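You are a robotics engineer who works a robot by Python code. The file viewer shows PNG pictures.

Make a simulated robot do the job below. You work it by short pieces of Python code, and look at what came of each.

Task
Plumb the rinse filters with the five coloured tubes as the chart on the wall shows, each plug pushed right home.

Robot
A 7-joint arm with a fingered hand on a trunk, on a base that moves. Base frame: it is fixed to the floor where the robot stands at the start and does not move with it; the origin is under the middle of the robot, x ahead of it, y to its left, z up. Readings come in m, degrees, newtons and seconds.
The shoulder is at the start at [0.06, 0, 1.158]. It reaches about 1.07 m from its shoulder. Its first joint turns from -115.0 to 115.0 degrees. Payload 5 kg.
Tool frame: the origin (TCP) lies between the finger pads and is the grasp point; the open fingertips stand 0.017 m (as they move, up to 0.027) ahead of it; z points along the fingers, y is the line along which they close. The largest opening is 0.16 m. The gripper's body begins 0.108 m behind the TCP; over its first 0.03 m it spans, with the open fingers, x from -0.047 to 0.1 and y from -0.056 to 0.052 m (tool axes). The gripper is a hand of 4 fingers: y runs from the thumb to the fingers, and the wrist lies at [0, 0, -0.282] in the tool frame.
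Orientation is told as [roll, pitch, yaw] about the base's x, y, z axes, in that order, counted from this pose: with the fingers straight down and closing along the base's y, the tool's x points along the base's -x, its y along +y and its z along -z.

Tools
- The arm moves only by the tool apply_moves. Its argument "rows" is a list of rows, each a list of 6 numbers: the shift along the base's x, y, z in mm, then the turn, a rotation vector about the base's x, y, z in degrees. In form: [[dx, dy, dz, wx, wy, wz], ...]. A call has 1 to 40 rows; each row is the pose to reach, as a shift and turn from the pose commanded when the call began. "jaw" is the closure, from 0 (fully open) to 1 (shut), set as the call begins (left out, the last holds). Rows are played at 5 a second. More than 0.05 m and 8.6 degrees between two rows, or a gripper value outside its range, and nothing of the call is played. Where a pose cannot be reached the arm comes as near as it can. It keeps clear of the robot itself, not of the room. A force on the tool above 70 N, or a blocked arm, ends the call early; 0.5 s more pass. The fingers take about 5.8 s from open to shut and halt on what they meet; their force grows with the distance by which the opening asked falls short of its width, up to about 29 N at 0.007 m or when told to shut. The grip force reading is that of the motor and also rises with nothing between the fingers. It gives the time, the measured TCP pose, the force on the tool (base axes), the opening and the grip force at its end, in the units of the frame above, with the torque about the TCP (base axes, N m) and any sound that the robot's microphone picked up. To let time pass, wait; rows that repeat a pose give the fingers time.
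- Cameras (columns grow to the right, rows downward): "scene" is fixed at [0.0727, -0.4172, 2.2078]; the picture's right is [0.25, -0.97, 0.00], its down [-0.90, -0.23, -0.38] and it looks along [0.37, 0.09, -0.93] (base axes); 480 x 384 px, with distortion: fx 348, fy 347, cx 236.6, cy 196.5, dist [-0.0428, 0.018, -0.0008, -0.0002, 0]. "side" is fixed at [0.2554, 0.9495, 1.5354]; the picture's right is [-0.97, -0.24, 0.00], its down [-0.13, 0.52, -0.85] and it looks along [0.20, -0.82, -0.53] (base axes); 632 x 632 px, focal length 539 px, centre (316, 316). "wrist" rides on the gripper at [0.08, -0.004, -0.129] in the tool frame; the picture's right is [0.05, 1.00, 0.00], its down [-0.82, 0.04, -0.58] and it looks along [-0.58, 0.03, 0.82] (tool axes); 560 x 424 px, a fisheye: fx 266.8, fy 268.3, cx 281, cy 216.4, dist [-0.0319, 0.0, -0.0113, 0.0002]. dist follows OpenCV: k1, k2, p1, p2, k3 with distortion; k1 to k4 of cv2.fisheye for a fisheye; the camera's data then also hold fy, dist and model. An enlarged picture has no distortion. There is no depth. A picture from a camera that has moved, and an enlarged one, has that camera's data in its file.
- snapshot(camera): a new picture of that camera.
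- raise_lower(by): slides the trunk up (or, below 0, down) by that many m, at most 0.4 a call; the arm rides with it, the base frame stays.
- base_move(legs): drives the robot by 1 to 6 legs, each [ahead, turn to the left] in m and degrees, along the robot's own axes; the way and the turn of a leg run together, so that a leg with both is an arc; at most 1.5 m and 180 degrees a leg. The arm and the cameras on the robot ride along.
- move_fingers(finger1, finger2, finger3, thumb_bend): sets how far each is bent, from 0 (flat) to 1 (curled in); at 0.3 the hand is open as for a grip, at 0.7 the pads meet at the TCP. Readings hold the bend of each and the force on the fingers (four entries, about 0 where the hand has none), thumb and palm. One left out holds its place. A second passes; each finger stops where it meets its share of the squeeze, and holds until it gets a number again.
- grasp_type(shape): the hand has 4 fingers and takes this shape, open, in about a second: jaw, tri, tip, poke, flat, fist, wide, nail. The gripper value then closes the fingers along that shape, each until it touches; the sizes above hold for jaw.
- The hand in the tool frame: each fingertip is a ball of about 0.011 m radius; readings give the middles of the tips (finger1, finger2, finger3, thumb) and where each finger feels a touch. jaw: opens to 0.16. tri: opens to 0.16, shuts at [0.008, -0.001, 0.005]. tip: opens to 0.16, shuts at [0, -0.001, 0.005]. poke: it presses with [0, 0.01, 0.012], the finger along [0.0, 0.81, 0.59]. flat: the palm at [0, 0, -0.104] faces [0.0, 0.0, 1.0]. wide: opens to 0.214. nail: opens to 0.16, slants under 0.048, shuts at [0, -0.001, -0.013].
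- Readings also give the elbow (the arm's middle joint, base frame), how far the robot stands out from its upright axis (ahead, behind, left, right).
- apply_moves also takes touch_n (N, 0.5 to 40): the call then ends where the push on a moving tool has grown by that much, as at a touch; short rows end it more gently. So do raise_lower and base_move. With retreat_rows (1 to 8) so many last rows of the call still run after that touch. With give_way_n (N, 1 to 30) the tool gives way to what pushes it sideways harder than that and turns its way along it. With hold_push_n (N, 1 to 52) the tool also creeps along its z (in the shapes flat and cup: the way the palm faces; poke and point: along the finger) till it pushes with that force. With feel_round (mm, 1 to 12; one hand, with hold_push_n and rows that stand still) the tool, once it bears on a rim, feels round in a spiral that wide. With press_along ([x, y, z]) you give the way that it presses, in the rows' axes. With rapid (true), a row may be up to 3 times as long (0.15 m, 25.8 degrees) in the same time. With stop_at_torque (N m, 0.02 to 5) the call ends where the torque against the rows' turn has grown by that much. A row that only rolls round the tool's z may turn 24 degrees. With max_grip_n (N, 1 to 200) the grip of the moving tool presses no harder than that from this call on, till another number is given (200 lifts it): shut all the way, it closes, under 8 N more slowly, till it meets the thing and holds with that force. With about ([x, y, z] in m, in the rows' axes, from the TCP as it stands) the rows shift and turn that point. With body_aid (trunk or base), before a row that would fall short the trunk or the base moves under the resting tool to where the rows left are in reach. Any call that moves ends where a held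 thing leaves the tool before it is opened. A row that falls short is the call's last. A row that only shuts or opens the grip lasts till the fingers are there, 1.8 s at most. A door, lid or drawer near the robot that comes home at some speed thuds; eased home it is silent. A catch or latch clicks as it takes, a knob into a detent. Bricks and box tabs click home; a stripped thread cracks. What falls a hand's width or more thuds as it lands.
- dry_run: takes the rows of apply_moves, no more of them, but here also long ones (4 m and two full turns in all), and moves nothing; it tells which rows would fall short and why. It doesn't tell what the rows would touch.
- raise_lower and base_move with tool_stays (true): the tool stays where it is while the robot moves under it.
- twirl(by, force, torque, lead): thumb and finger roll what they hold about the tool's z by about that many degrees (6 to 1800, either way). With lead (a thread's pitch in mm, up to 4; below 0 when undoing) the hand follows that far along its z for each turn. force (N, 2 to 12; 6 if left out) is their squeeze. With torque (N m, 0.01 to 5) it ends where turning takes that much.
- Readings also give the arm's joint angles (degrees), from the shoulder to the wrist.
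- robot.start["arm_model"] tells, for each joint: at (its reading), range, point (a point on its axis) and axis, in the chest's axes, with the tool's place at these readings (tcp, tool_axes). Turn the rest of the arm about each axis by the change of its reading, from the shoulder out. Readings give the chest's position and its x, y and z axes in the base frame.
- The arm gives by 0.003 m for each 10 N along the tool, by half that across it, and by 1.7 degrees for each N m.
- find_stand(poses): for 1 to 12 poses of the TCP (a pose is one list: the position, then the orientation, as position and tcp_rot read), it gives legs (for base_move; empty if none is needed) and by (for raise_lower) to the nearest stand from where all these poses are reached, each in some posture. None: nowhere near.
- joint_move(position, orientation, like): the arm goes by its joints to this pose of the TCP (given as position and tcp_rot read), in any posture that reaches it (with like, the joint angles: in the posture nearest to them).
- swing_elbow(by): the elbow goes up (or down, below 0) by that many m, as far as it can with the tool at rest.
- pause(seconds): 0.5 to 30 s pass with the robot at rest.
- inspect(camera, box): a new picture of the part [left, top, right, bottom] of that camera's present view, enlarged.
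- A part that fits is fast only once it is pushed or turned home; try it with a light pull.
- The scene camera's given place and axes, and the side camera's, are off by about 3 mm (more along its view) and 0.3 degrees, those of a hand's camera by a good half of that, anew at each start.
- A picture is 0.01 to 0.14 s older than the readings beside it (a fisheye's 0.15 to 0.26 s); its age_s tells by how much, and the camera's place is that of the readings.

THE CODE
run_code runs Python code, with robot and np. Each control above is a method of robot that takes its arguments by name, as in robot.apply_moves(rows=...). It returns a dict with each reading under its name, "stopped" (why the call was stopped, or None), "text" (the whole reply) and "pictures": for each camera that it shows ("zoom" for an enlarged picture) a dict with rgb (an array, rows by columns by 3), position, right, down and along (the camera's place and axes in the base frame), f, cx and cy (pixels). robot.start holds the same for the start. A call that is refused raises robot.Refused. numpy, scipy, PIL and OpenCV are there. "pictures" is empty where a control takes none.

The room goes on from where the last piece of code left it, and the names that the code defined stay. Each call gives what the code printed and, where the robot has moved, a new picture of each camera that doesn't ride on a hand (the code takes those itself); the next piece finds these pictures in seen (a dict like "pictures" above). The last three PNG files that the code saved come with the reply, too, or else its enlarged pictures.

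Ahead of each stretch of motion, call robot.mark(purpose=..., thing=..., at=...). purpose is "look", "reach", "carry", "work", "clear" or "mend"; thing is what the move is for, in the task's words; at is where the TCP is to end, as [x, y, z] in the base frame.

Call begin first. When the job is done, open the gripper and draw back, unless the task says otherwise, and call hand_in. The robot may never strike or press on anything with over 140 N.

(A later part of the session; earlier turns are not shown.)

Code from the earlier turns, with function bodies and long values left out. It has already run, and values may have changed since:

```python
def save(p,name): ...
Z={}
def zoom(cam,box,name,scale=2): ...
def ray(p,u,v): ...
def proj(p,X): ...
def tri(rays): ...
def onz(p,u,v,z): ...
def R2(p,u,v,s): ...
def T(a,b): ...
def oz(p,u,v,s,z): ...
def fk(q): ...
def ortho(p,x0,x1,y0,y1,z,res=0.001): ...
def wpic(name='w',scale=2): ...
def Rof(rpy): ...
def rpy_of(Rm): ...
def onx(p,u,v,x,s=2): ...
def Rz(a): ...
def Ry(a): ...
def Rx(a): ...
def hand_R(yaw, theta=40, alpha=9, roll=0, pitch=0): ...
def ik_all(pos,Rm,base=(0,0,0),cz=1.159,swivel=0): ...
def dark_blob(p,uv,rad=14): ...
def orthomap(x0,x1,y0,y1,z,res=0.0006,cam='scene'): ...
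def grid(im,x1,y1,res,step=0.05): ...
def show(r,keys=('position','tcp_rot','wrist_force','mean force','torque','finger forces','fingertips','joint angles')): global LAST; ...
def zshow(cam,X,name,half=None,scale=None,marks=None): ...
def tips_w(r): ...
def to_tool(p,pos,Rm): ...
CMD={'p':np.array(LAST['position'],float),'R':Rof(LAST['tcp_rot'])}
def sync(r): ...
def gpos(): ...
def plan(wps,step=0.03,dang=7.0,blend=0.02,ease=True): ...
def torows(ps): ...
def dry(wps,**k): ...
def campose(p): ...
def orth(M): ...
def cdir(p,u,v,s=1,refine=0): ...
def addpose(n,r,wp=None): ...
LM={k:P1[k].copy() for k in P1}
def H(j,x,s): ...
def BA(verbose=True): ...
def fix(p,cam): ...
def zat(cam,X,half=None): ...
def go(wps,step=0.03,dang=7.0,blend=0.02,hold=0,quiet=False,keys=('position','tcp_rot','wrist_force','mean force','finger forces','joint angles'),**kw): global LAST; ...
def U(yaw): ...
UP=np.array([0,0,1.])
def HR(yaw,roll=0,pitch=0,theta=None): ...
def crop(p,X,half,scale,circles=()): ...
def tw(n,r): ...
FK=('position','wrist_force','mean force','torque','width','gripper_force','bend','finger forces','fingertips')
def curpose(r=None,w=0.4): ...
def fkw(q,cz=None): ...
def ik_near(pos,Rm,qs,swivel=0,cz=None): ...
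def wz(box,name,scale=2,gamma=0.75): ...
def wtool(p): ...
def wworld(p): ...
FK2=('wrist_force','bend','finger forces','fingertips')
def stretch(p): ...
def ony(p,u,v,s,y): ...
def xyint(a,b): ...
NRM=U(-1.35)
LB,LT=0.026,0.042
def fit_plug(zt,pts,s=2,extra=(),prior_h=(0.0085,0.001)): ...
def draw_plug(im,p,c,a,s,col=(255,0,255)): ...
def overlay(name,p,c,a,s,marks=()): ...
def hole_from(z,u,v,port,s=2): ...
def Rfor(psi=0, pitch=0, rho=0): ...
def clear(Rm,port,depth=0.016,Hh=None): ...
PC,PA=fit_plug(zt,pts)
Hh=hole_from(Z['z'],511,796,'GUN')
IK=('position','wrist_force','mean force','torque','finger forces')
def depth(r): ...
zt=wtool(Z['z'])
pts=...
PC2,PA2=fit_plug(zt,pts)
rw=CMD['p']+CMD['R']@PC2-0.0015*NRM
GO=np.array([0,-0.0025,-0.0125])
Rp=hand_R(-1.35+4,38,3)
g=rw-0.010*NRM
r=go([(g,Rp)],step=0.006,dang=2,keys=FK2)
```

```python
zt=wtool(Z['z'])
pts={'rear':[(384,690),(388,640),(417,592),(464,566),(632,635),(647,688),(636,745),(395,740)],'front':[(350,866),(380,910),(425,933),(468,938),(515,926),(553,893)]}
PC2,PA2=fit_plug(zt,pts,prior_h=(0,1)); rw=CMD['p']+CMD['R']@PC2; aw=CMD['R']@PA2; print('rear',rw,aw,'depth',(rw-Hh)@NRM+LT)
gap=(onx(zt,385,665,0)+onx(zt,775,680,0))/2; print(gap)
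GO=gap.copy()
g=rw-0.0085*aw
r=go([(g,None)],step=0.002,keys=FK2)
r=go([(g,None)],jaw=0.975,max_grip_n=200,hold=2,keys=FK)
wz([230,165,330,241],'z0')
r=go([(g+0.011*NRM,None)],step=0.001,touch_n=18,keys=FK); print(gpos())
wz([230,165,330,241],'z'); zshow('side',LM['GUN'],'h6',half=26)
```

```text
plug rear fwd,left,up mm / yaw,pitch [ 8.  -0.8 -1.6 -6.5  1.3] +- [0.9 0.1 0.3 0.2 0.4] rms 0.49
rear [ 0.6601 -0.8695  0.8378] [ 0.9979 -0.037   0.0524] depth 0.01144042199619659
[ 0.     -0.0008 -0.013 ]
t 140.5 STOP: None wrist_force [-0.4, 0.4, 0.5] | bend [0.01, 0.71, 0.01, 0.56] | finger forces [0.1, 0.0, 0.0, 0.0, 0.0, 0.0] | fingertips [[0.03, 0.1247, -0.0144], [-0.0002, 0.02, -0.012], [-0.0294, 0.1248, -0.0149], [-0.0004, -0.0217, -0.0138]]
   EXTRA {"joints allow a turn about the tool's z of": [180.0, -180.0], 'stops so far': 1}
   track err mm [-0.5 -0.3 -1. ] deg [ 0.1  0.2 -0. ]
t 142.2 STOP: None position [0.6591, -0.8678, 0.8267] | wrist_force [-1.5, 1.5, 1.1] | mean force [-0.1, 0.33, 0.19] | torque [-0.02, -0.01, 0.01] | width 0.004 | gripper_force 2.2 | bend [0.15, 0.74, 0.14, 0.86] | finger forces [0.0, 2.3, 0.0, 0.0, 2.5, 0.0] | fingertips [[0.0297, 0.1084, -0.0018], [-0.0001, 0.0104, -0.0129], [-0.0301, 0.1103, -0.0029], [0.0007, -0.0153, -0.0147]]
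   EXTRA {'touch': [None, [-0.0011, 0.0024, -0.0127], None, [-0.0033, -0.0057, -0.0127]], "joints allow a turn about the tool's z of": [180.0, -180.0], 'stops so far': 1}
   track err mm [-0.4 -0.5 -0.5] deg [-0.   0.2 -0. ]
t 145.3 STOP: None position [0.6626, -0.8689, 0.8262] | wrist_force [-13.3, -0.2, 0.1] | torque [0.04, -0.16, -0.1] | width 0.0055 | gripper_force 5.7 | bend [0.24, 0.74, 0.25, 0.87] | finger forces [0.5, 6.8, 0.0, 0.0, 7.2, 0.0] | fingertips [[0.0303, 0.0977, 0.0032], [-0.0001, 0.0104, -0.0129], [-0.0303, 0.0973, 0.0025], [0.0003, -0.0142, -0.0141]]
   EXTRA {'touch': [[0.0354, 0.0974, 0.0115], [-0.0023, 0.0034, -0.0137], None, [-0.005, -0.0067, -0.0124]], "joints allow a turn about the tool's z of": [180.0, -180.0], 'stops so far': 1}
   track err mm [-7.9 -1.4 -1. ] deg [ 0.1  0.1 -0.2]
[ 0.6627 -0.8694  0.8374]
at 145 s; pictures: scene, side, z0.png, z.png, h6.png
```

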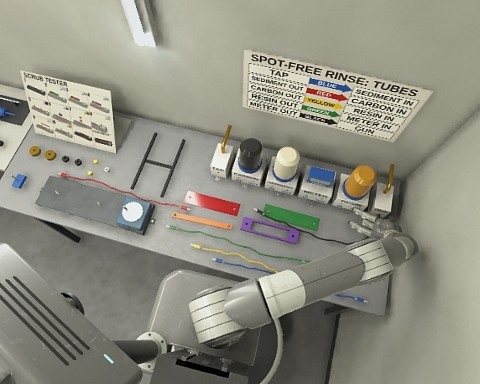

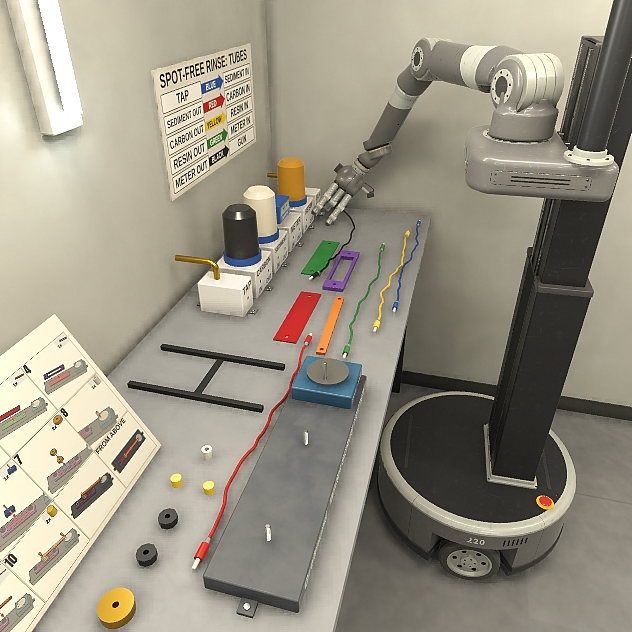

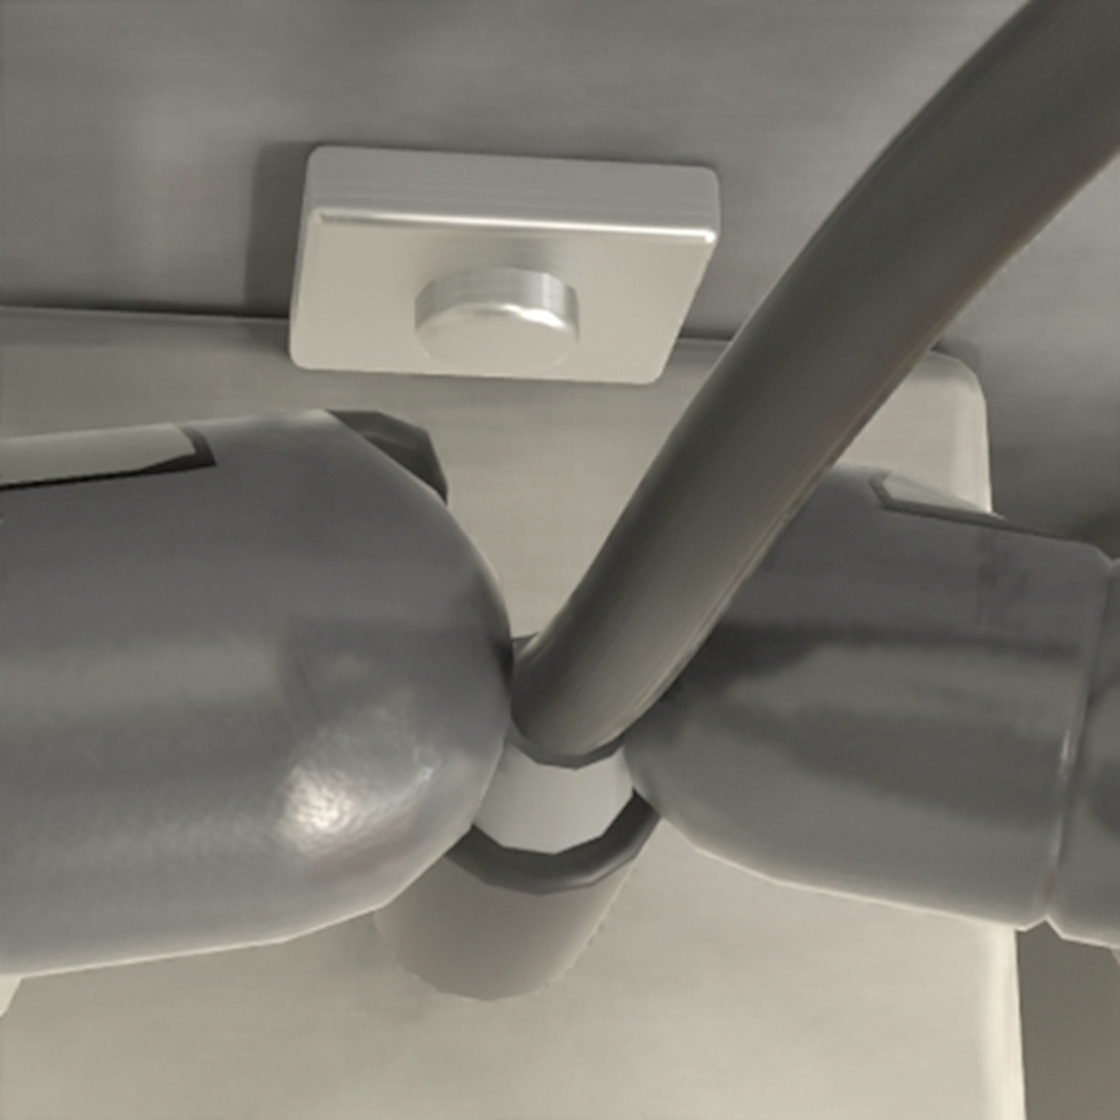

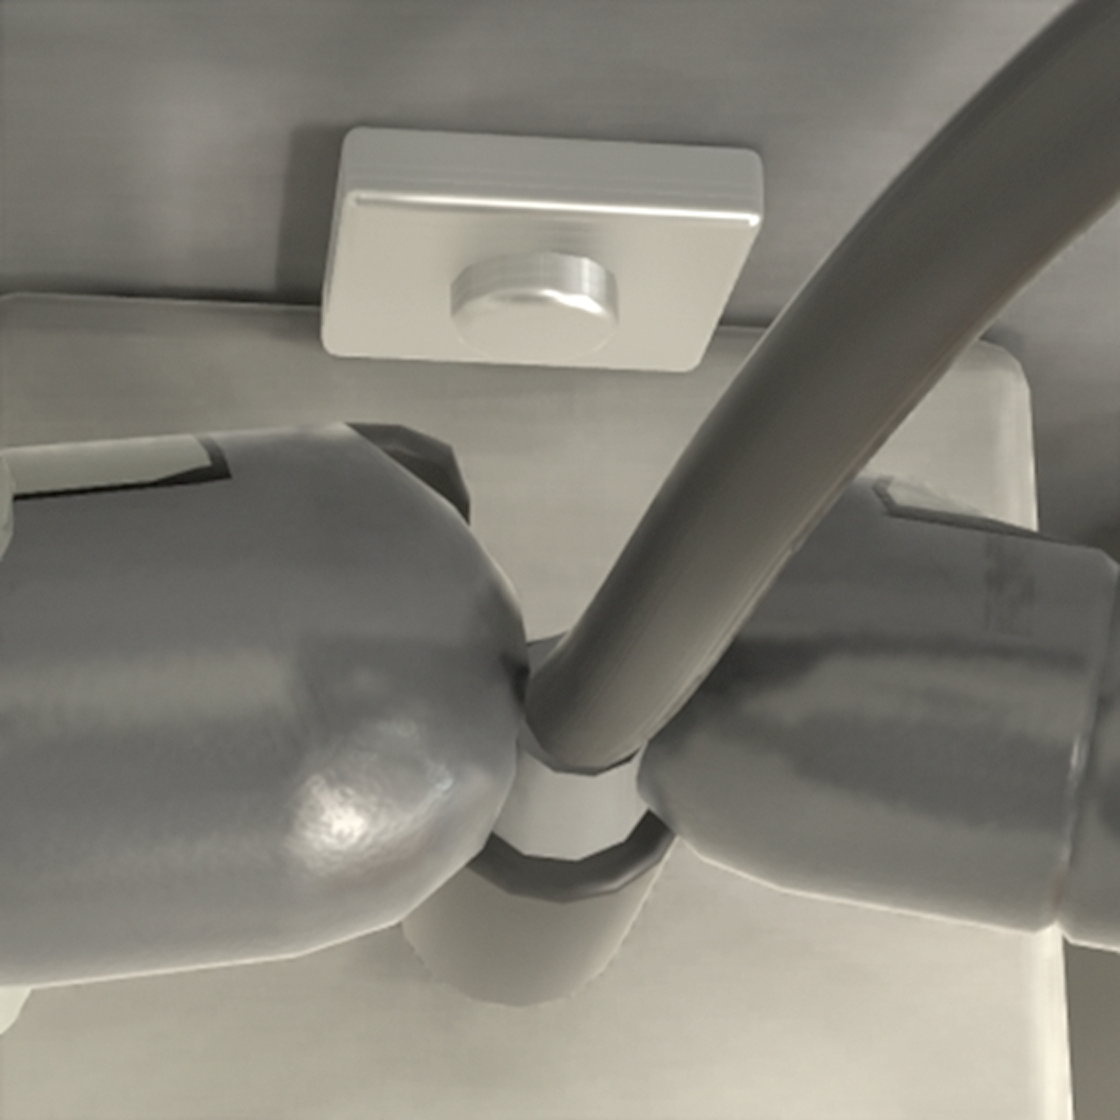

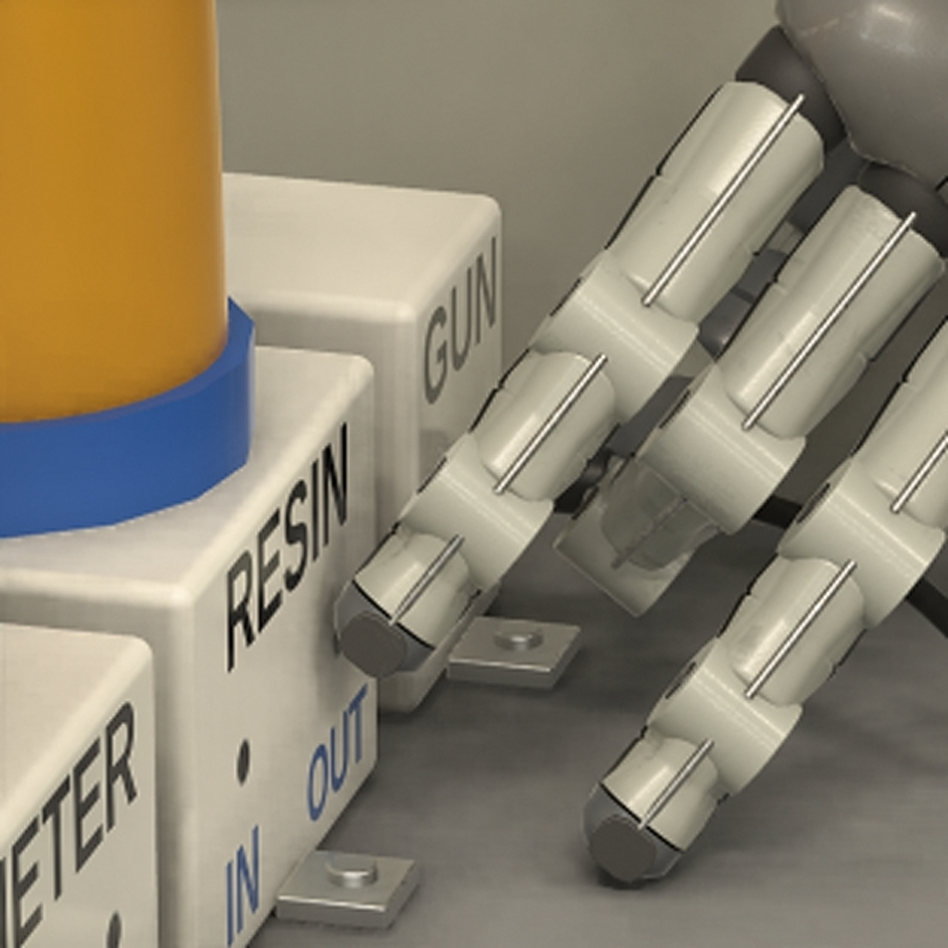

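```python
r=go([(gpos(),None)],jaw=1.0,hold=1,keys=FK)
r=robot.move_fingers(finger1=0.0,finger3=0.0); show(r,FK)
wz([230,165,330,241],'z0')
r=go([(gpos()+0.005*NRM,None)],step=0.001,touch_n=14,hold=1,keys=FK+('joint angles','chest position')); print(gpos())
wz([230,165,330,241],'z'); zshow('side',LM['GUN'],'h6',half=26)
```

```text
t 146.2 STOP: None position [0.6631, -0.8694, 0.8257] | wrist_force [-13.1, 0.5, 0.2] | mean force [-12.76, 0.53, 0.28] | torque [0.12, -0.16, -0.12] | width 0.0049 | gripper_force 28.7 | bend [0.24, 0.75, 0.26, 0.88] | finger forces [1.3, 20.2, 0.1, 0.1, 23.6, 0.0] | fingertips [[0.0303, 0.0977, 0.0032], [0.0009, 0.0096, -0.0126], [-0.0298, 0.0963, 0.003], [0.0, -0.0136, -0.0156]]
   EXTRA {'touch': [[0.0357, 0.0974, 0.0104], [-0.0022, 0.0038, -0.0149], None, [-0.0054, -0.006, -0.0132]], "joints allow a turn about the tool's z of": [180.0, -180.0], 'stops so far': 1}
   track err mm [-7.4 -1.9 -1.5] deg [ 0.1  0.2 -0.4]
t 147.1 STOP: None position [0.664, -0.8683, 0.8252] | wrist_force [-13.2, 0.5, 0.5] | mean force [-12.68, 0.5, 0.07] | torque [0.0, -0.18, -0.1] | width 0.1275 | gripper_force 21.8 | bend [0.0, 0.75, 0.02, 0.88] | finger forces [0.0, 20.4, 0.0, 0.0, 23.3, 0.1] | fingertips [[0.0297, 0.1252, -0.0147], [0.0, 0.0104, -0.0138], [-0.0305, 0.123, -0.0138], [0.0, -0.0136, -0.0156]]
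   EXTRA {'touch': [None, [-0.0018, 0.0036, -0.0144], None, [-0.0049, -0.0065, -0.013]], 'stops so far': 1}
t 148.7 STOP: None position [0.6678, -0.8697, 0.825] | wrist_force [-12.7, 0.3, -0.6] | torque [0.0, -0.17, -0.15] | width 0.1276 | gripper_force 22.6 | bend [0.0, 0.75, 0.0, 0.88] | finger forces [0.0, 20.8, 0.0, 0.0, 24.2, 0.0] | fingertips [[0.0304, 0.1255, -0.0162], [0.0, 0.0104, -0.0138], [-0.0301, 0.1251, -0.0148], [0.0, -0.0136, -0.0156]] | joint angles [57.8, 83.7, 4.3, 60.2, -108.4, -39.2, -12.0] | chest position [0.054, -0.3623, 1.3383]
   EXTRA {'touch': [None, [-0.0022, 0.0042, -0.0158], None, [-0.0044, -0.0049, -0.0144]], "joints allow a turn about the tool's z of": [180.0, -180.0], 'heard': 'snap', 'stops so far': 1}
   track err mm [-7.7 -2.1 -2.2] deg [-0.   0.1 -0.4]
[ 0.6677 -0.8695  0.8374]
at 149 s; pictures: scene, side, z0.png, z.png, h6.png
```

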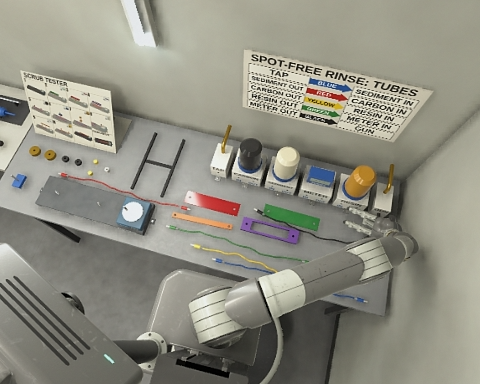

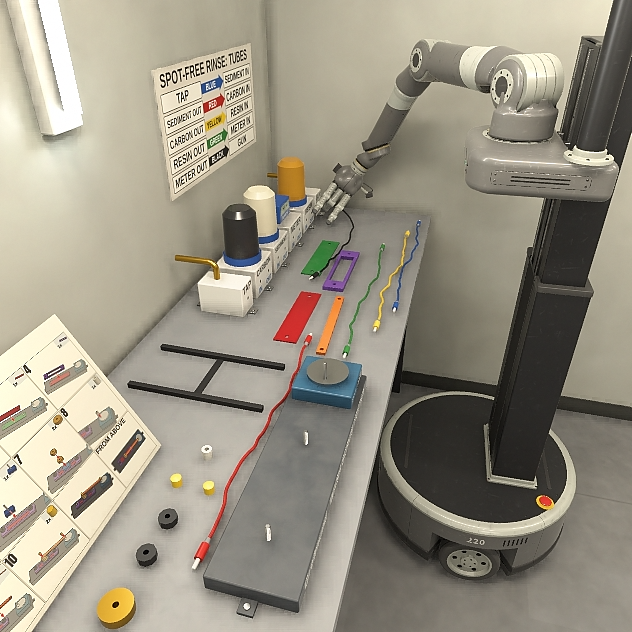

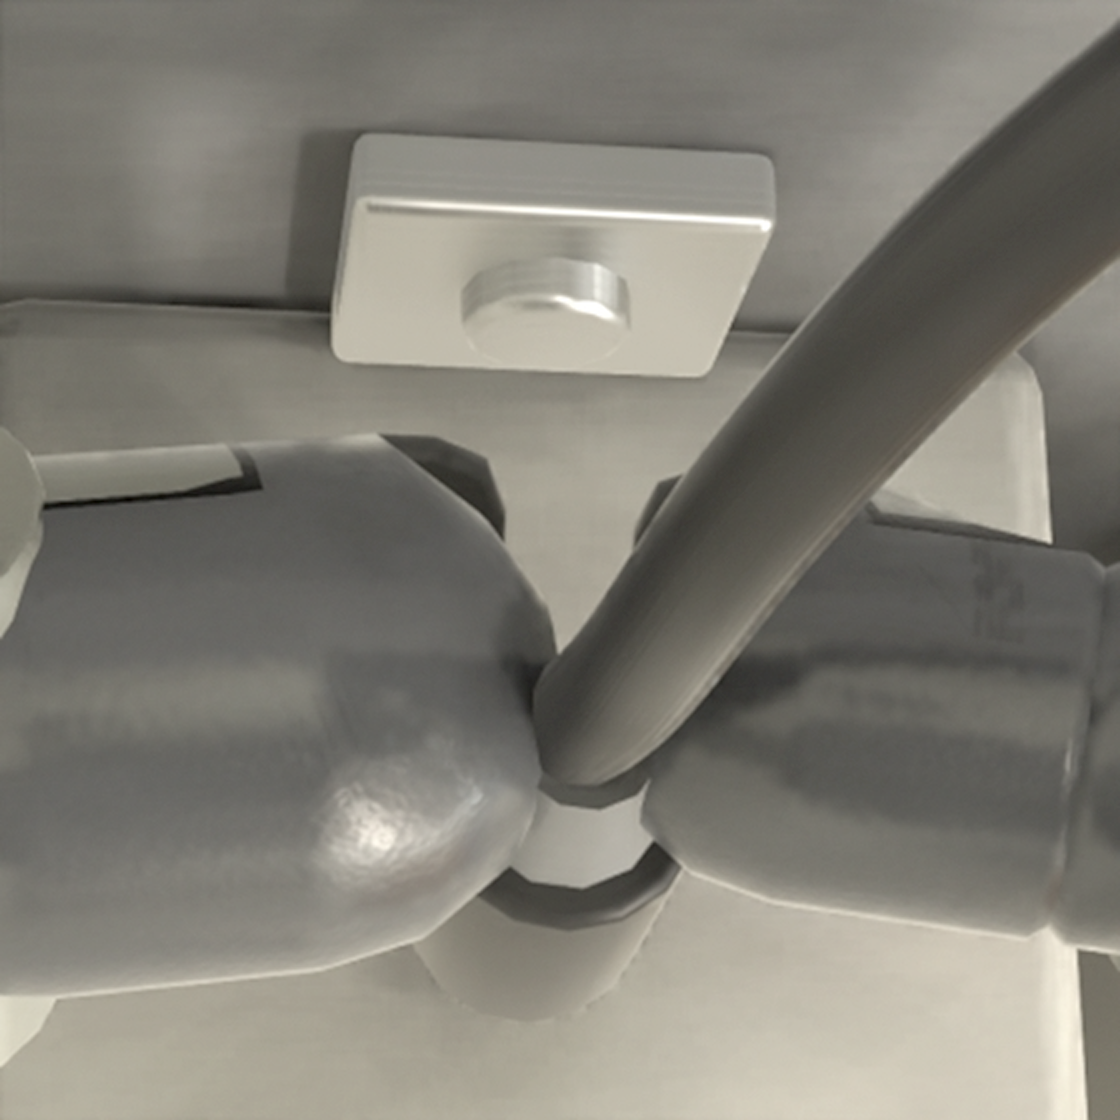

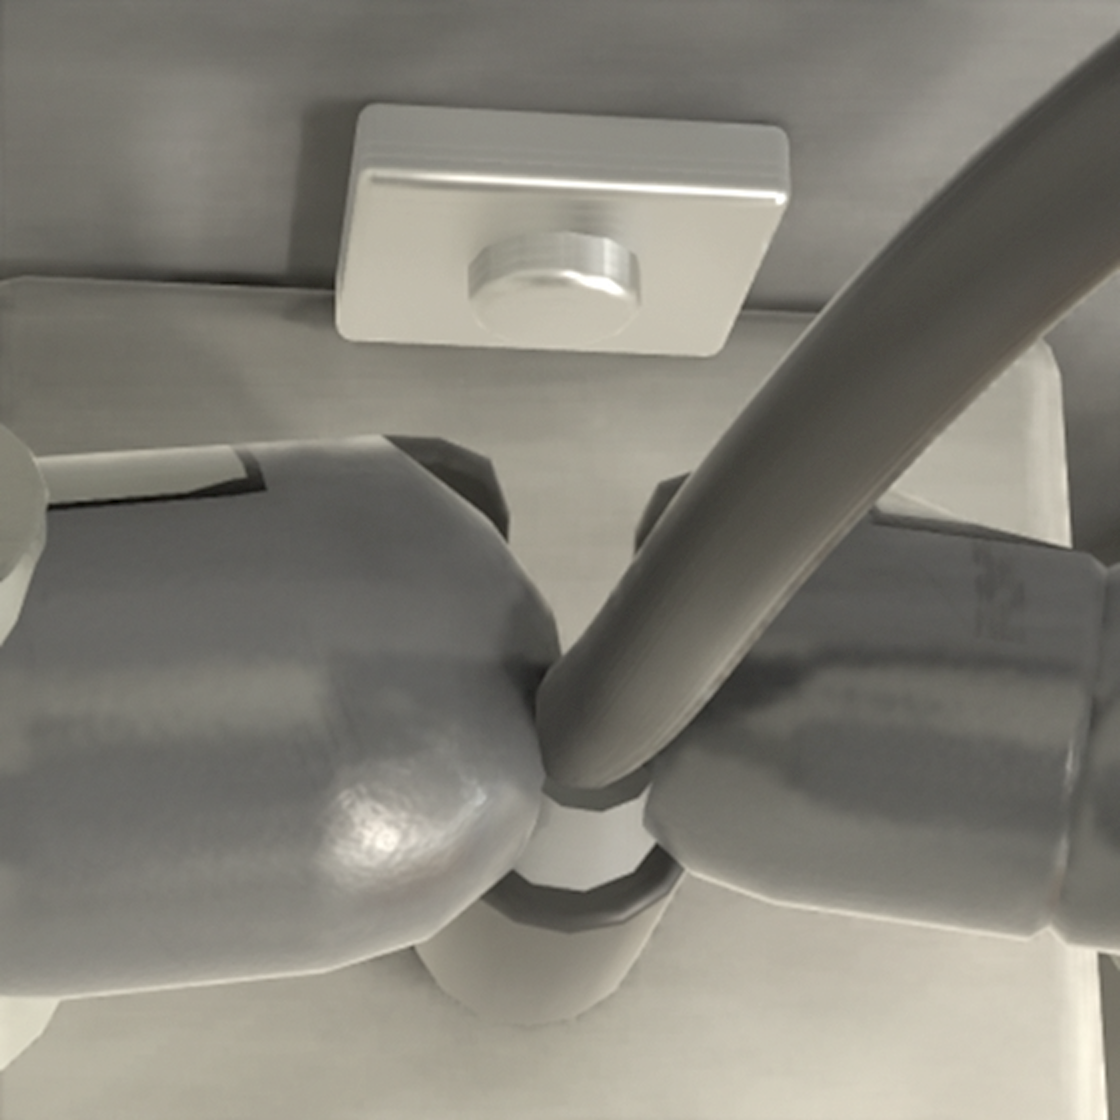

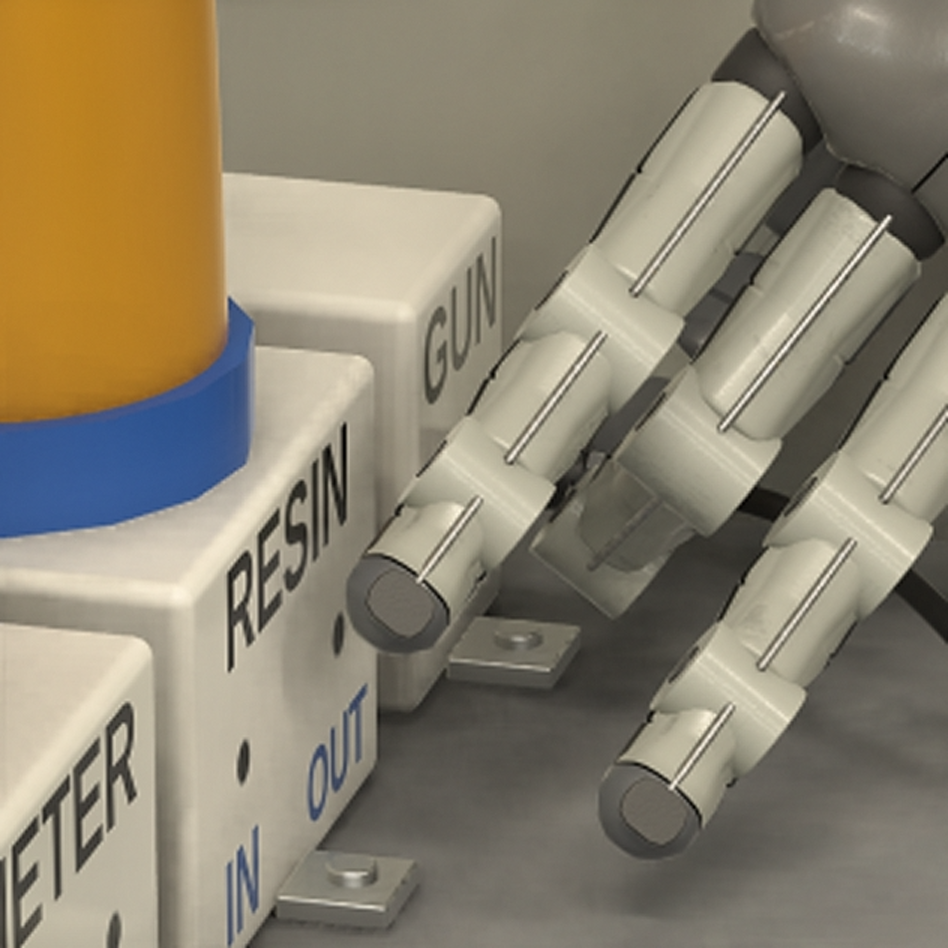

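```python
r=go([(gpos()+0.002*NRM,None)],step=0.001,hold=1,keys=IK)
r=go([(gpos()-0.0118*NRM,None)],step=0.003,hold=2,keys=IK)
wz([230,165,330,241],'z')
```

```text
t 149.8 STOP: None position [0.668, -0.8699, 0.8249] | wrist_force [-16.6, 0.8, 0.3] | torque [-0.02, -0.21, -0.13] | finger forces [0.1, 21.9, 0.0, 0.0, 25.5, 0.1]
   EXTRA {'touch': [None, [-0.0023, 0.0046, -0.015], None, [-0.0051, -0.0052, -0.013]], "joints allow a turn about the tool's z of": [180.0, -180.0], 'stops so far': 1}
   track err mm [-9.5 -2.2 -2.3] deg [-0.   0.1 -0.4]
t 151.4 STOP: None position [0.6669, -0.8675, 0.8266] | wrist_force [3.3, -1.5, 0.6] | mean force [1.61, -1.95, -0.11] | torque [0.02, 0.07, -0.07] | finger forces [0.0, 15.6, 0.0, 0.0, 21.3, 0.1]
   EXTRA {'touch': [None, [-0.0023, 0.0039, -0.0156], None, [-0.005, -0.0048, -0.0132]], "joints allow a turn about the tool's z of": [180.0, -180.0], 'stops so far': 1}
   track err mm [ 1.2 -0.1 -0.6] deg [ 0.1  0.2 -0.2]
at 151 s; pictures: scene, side, z.png
```

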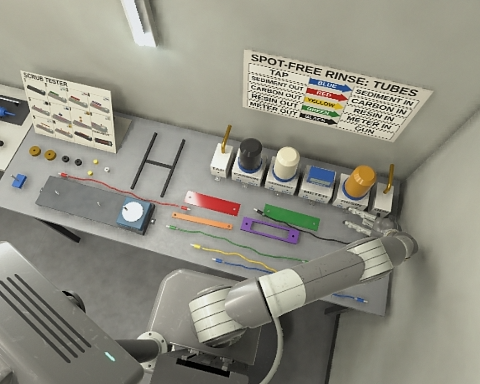

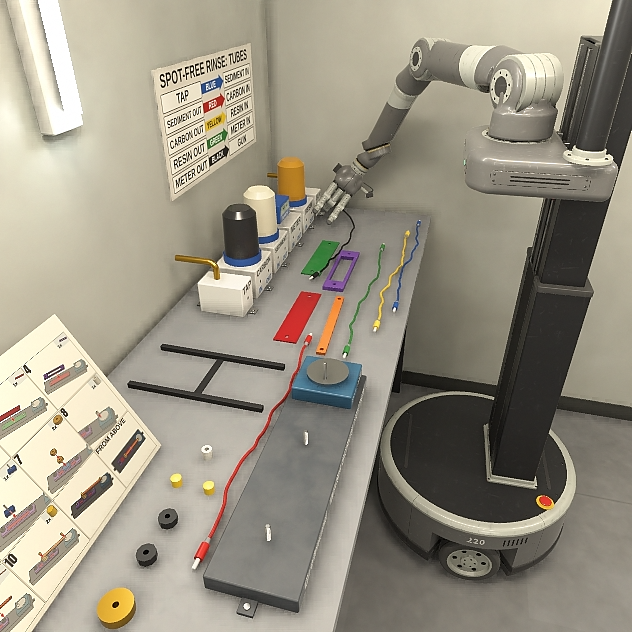

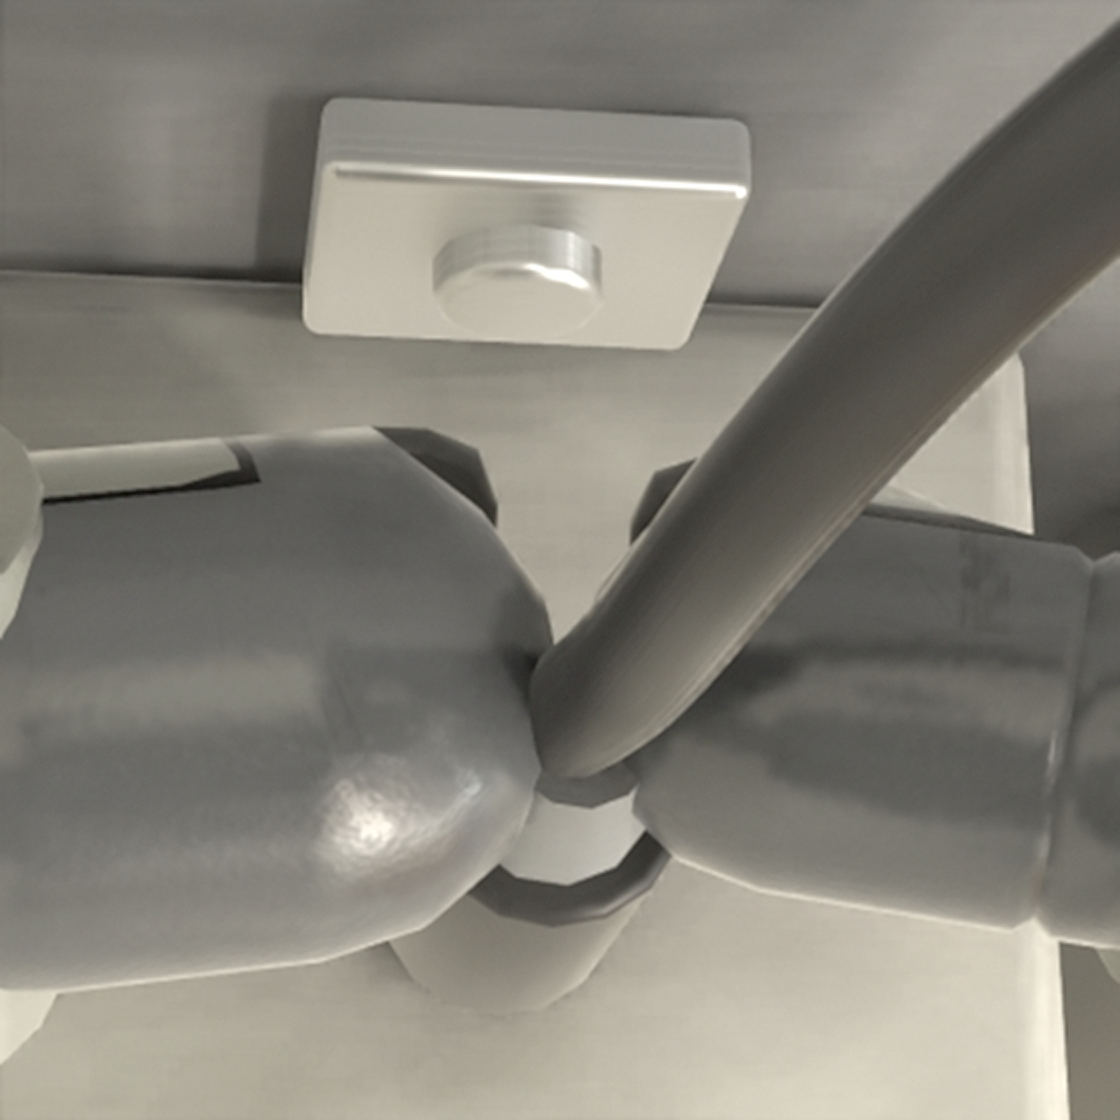

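```python
robot.mark(purpose='clear',thing='black plug in GUN',at=[0.63,-0.83,0.9])
r=go([(gpos()+0.001*NRM,None)],jaw=0.83,hold=1,keys=FK2+('width',))
curpose(w=0.4)
r=go([(gpos()+[-0.004,0,0.028],None,0.012),([0.62,-0.80,0.905],HR(8),0.025)],keys=('joint angles',))
zshow('side',LM['GUN'],'h6',half=20); zshow('scene',[0.56,-0.42,0.8],'h5'); zshow('side',[0.58,-0.41,0.8],'h7',half=30)
```

```text
t 152.6 STOP: None wrist_force [0.6, -0.6, 0.1] | bend [0.01, 0.69, 0.02, 0.54] | finger forces [0.0, 0.0, 0.0, 0.1, 0.1, 0.0] | fingertips [[0.0299, 0.1253, -0.015], [0.0001, 0.0242, -0.0113], [-0.0294, 0.1238, -0.0137], [0.0001, -0.027, -0.0138]] | width 0.0286
   EXTRA {"joints allow a turn about the tool's z of": [180.0, -180.0], 'stops so far': 1}
   track err mm [-0.  -0.3 -0.9] deg [-0.   0.2 -0.1]
t 154.5 STOP: None joint angles [59.0, 69.1, 5.0, 80.5, -110.6, -43.2, -15.4]
   EXTRA {"joints allow a turn about the tool's z of": [190.0, -180.0], 'stops so far': 1}
   track err mm [0.5 1.7 1.2] deg [-0.1  0.1 -0.1]
at 154 s; pictures: scene, side, h6.png, h5.png, h7.png
```

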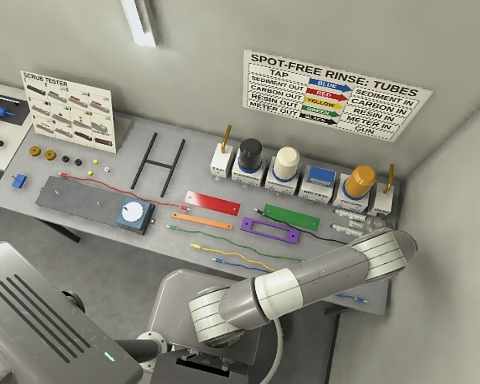

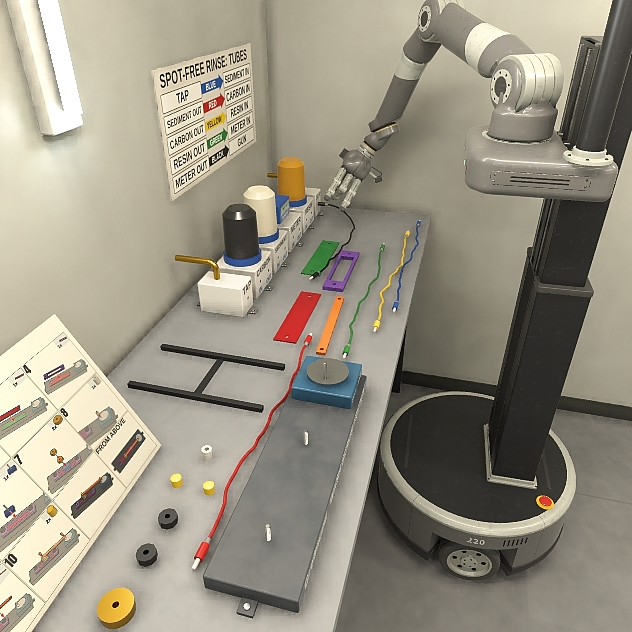

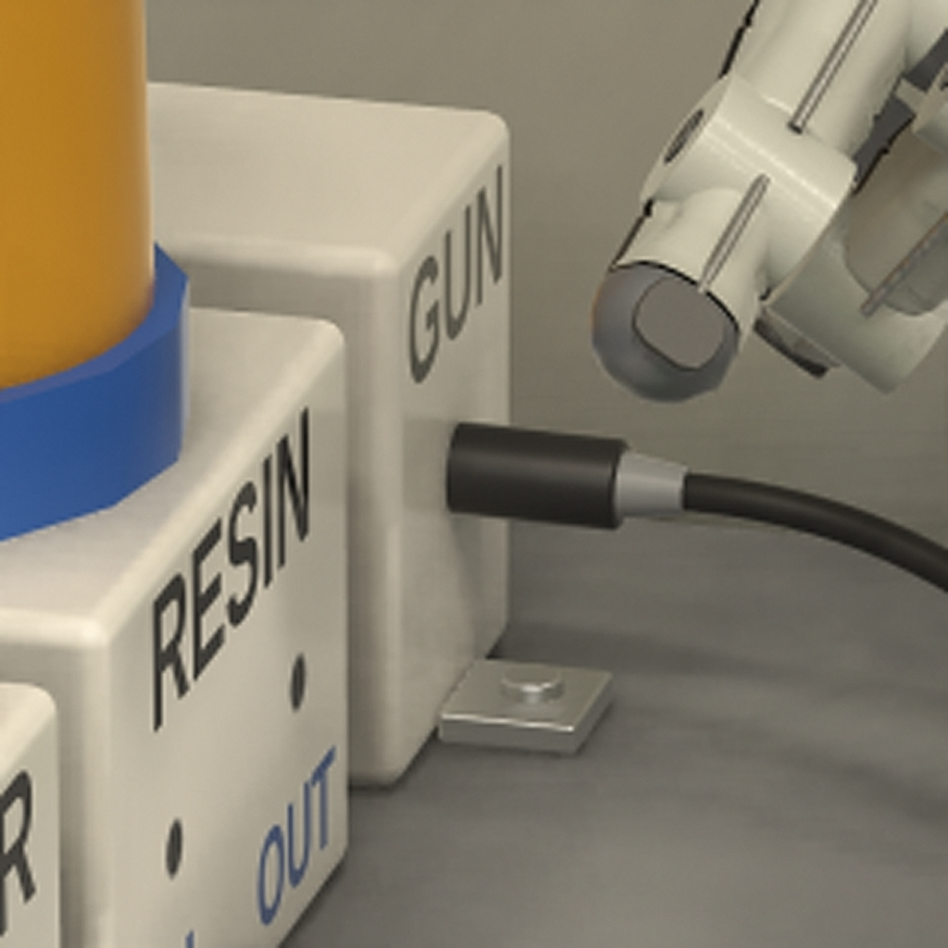

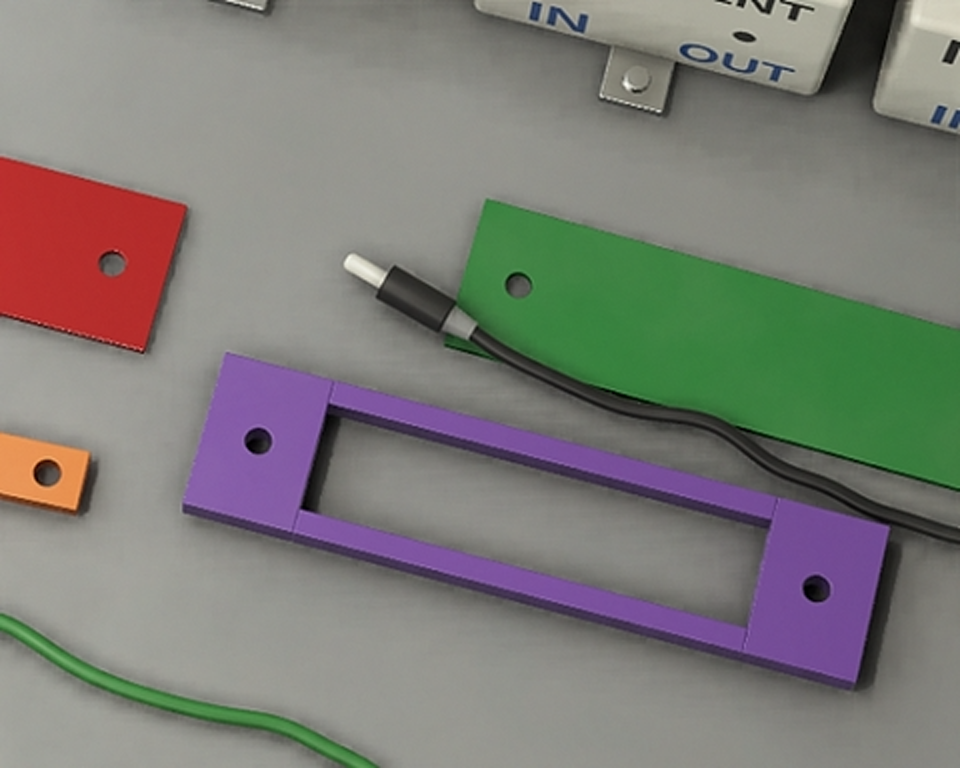

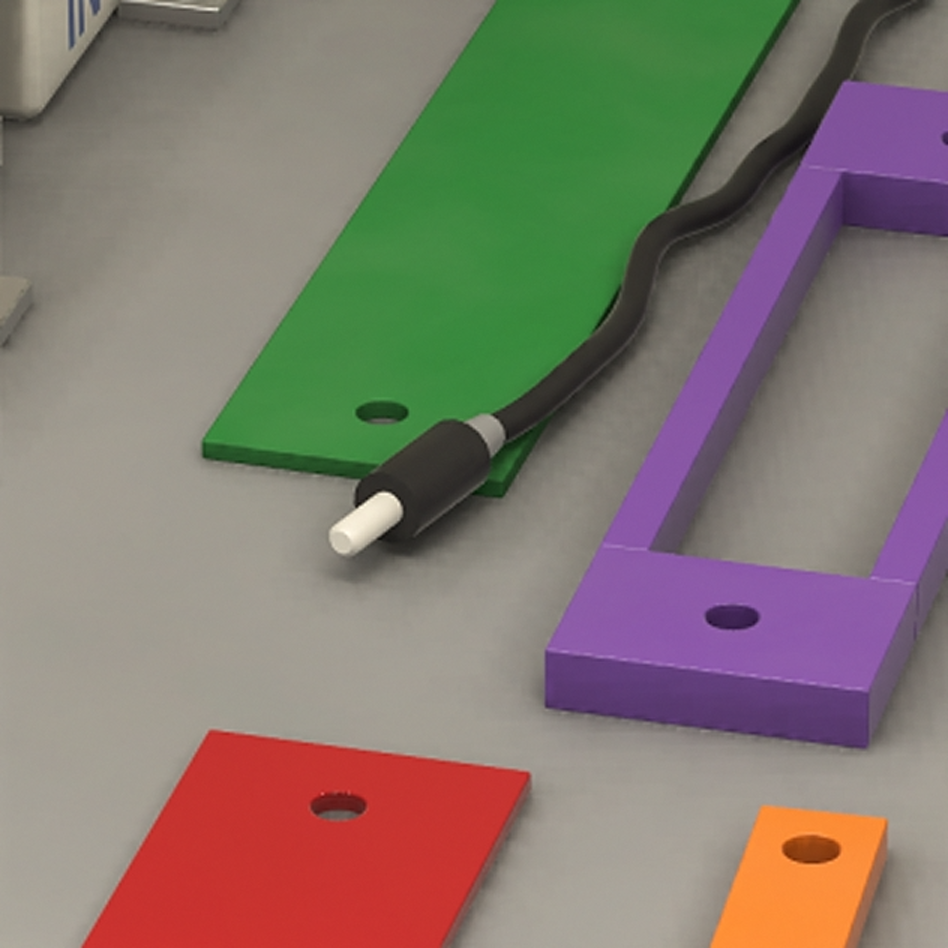

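```python
def plug_tri(a1,b1,a2,b2,sc='h5',sd='h7'):
    t,e1=tri([R2(Z[sc],*a1,2),R2(Z[sd],*b1,1.5)]); q,e2=tri([R2(Z[sc],*a2,2),R2(Z[sd],*b2,1.5)])
    yw=np.degrees(np.arctan2(*(t-q)[[1,0]])); rear=(t+q)/2-0.016*(t-q)/np.linalg.norm(t-q)
    print('tip',t,'tail',q,'len',round(np.linalg.norm(t-q),4),'yaw',round(yw,1),'rear',rear,np.round([e1[0],e2[0]],4)); return rear,yw
rear,yw=plug_tri((345,261),(341,543),(473,330),(497,427))
GO=np.array([0,-0.002,-0.0125])
g=rear+0.006*U(yw); g[2]=0.8165
robot.mark(purpose='reach',thing='black tube, second plug',at=g.tolist())
wps=[([0.585,-0.47,0.89],HR(72)),(g+0.03*UP,HR(yw+11),0.02)]
dry(wps)
r=go(wps,step=0.035,dang=8,jaw=0.84,keys=FK2+('joint angles',)); curpose()
wz([190,110,370,246],'z'); zshow('side',gpos()-0.02*UP,'h6',half=45)
```

```text
tip [ 0.5923 -0.3593  0.8072] tail [ 0.5767 -0.4095  0.8076] len 0.0526 yaw 72.7 rear [ 0.5798 -0.3996  0.8076] [0.0003 0.001 ]
every row is in reach
fingertips at the last pose, as now bent (base frame): [[0.453, -0.416, 0.845], [0.555, -0.393, 0.849], [0.459, -0.367, 0.88], [0.606, -0.395, 0.845]]
t 158.0 STOP: None wrist_force [0.1, 0.3, -0.2] | bend [0.01, 0.69, 0.02, 0.54] | finger forces [0.1, 0.0, 0.0, 0.0, 0.0, 0.1] | fingertips [[0.0301, 0.1237, -0.0138], [0.0005, 0.0236, -0.0116], [-0.0304, 0.1236, -0.013], [-0.0002, -0.0263, -0.0141]] | joint angles [30.8, 70.9, 9.7, 94.5, -133.8, -47.5, -39.6]
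   EXTRA {"joints allow a turn about the tool's z of": [220.0, -150.0], 'stops so far': 1}
   track err mm [-1.2  1.8 -0.1] deg [-0.2  0.   0.1]
at 158 s; pictures: scene, side, z.png, h6.png
```

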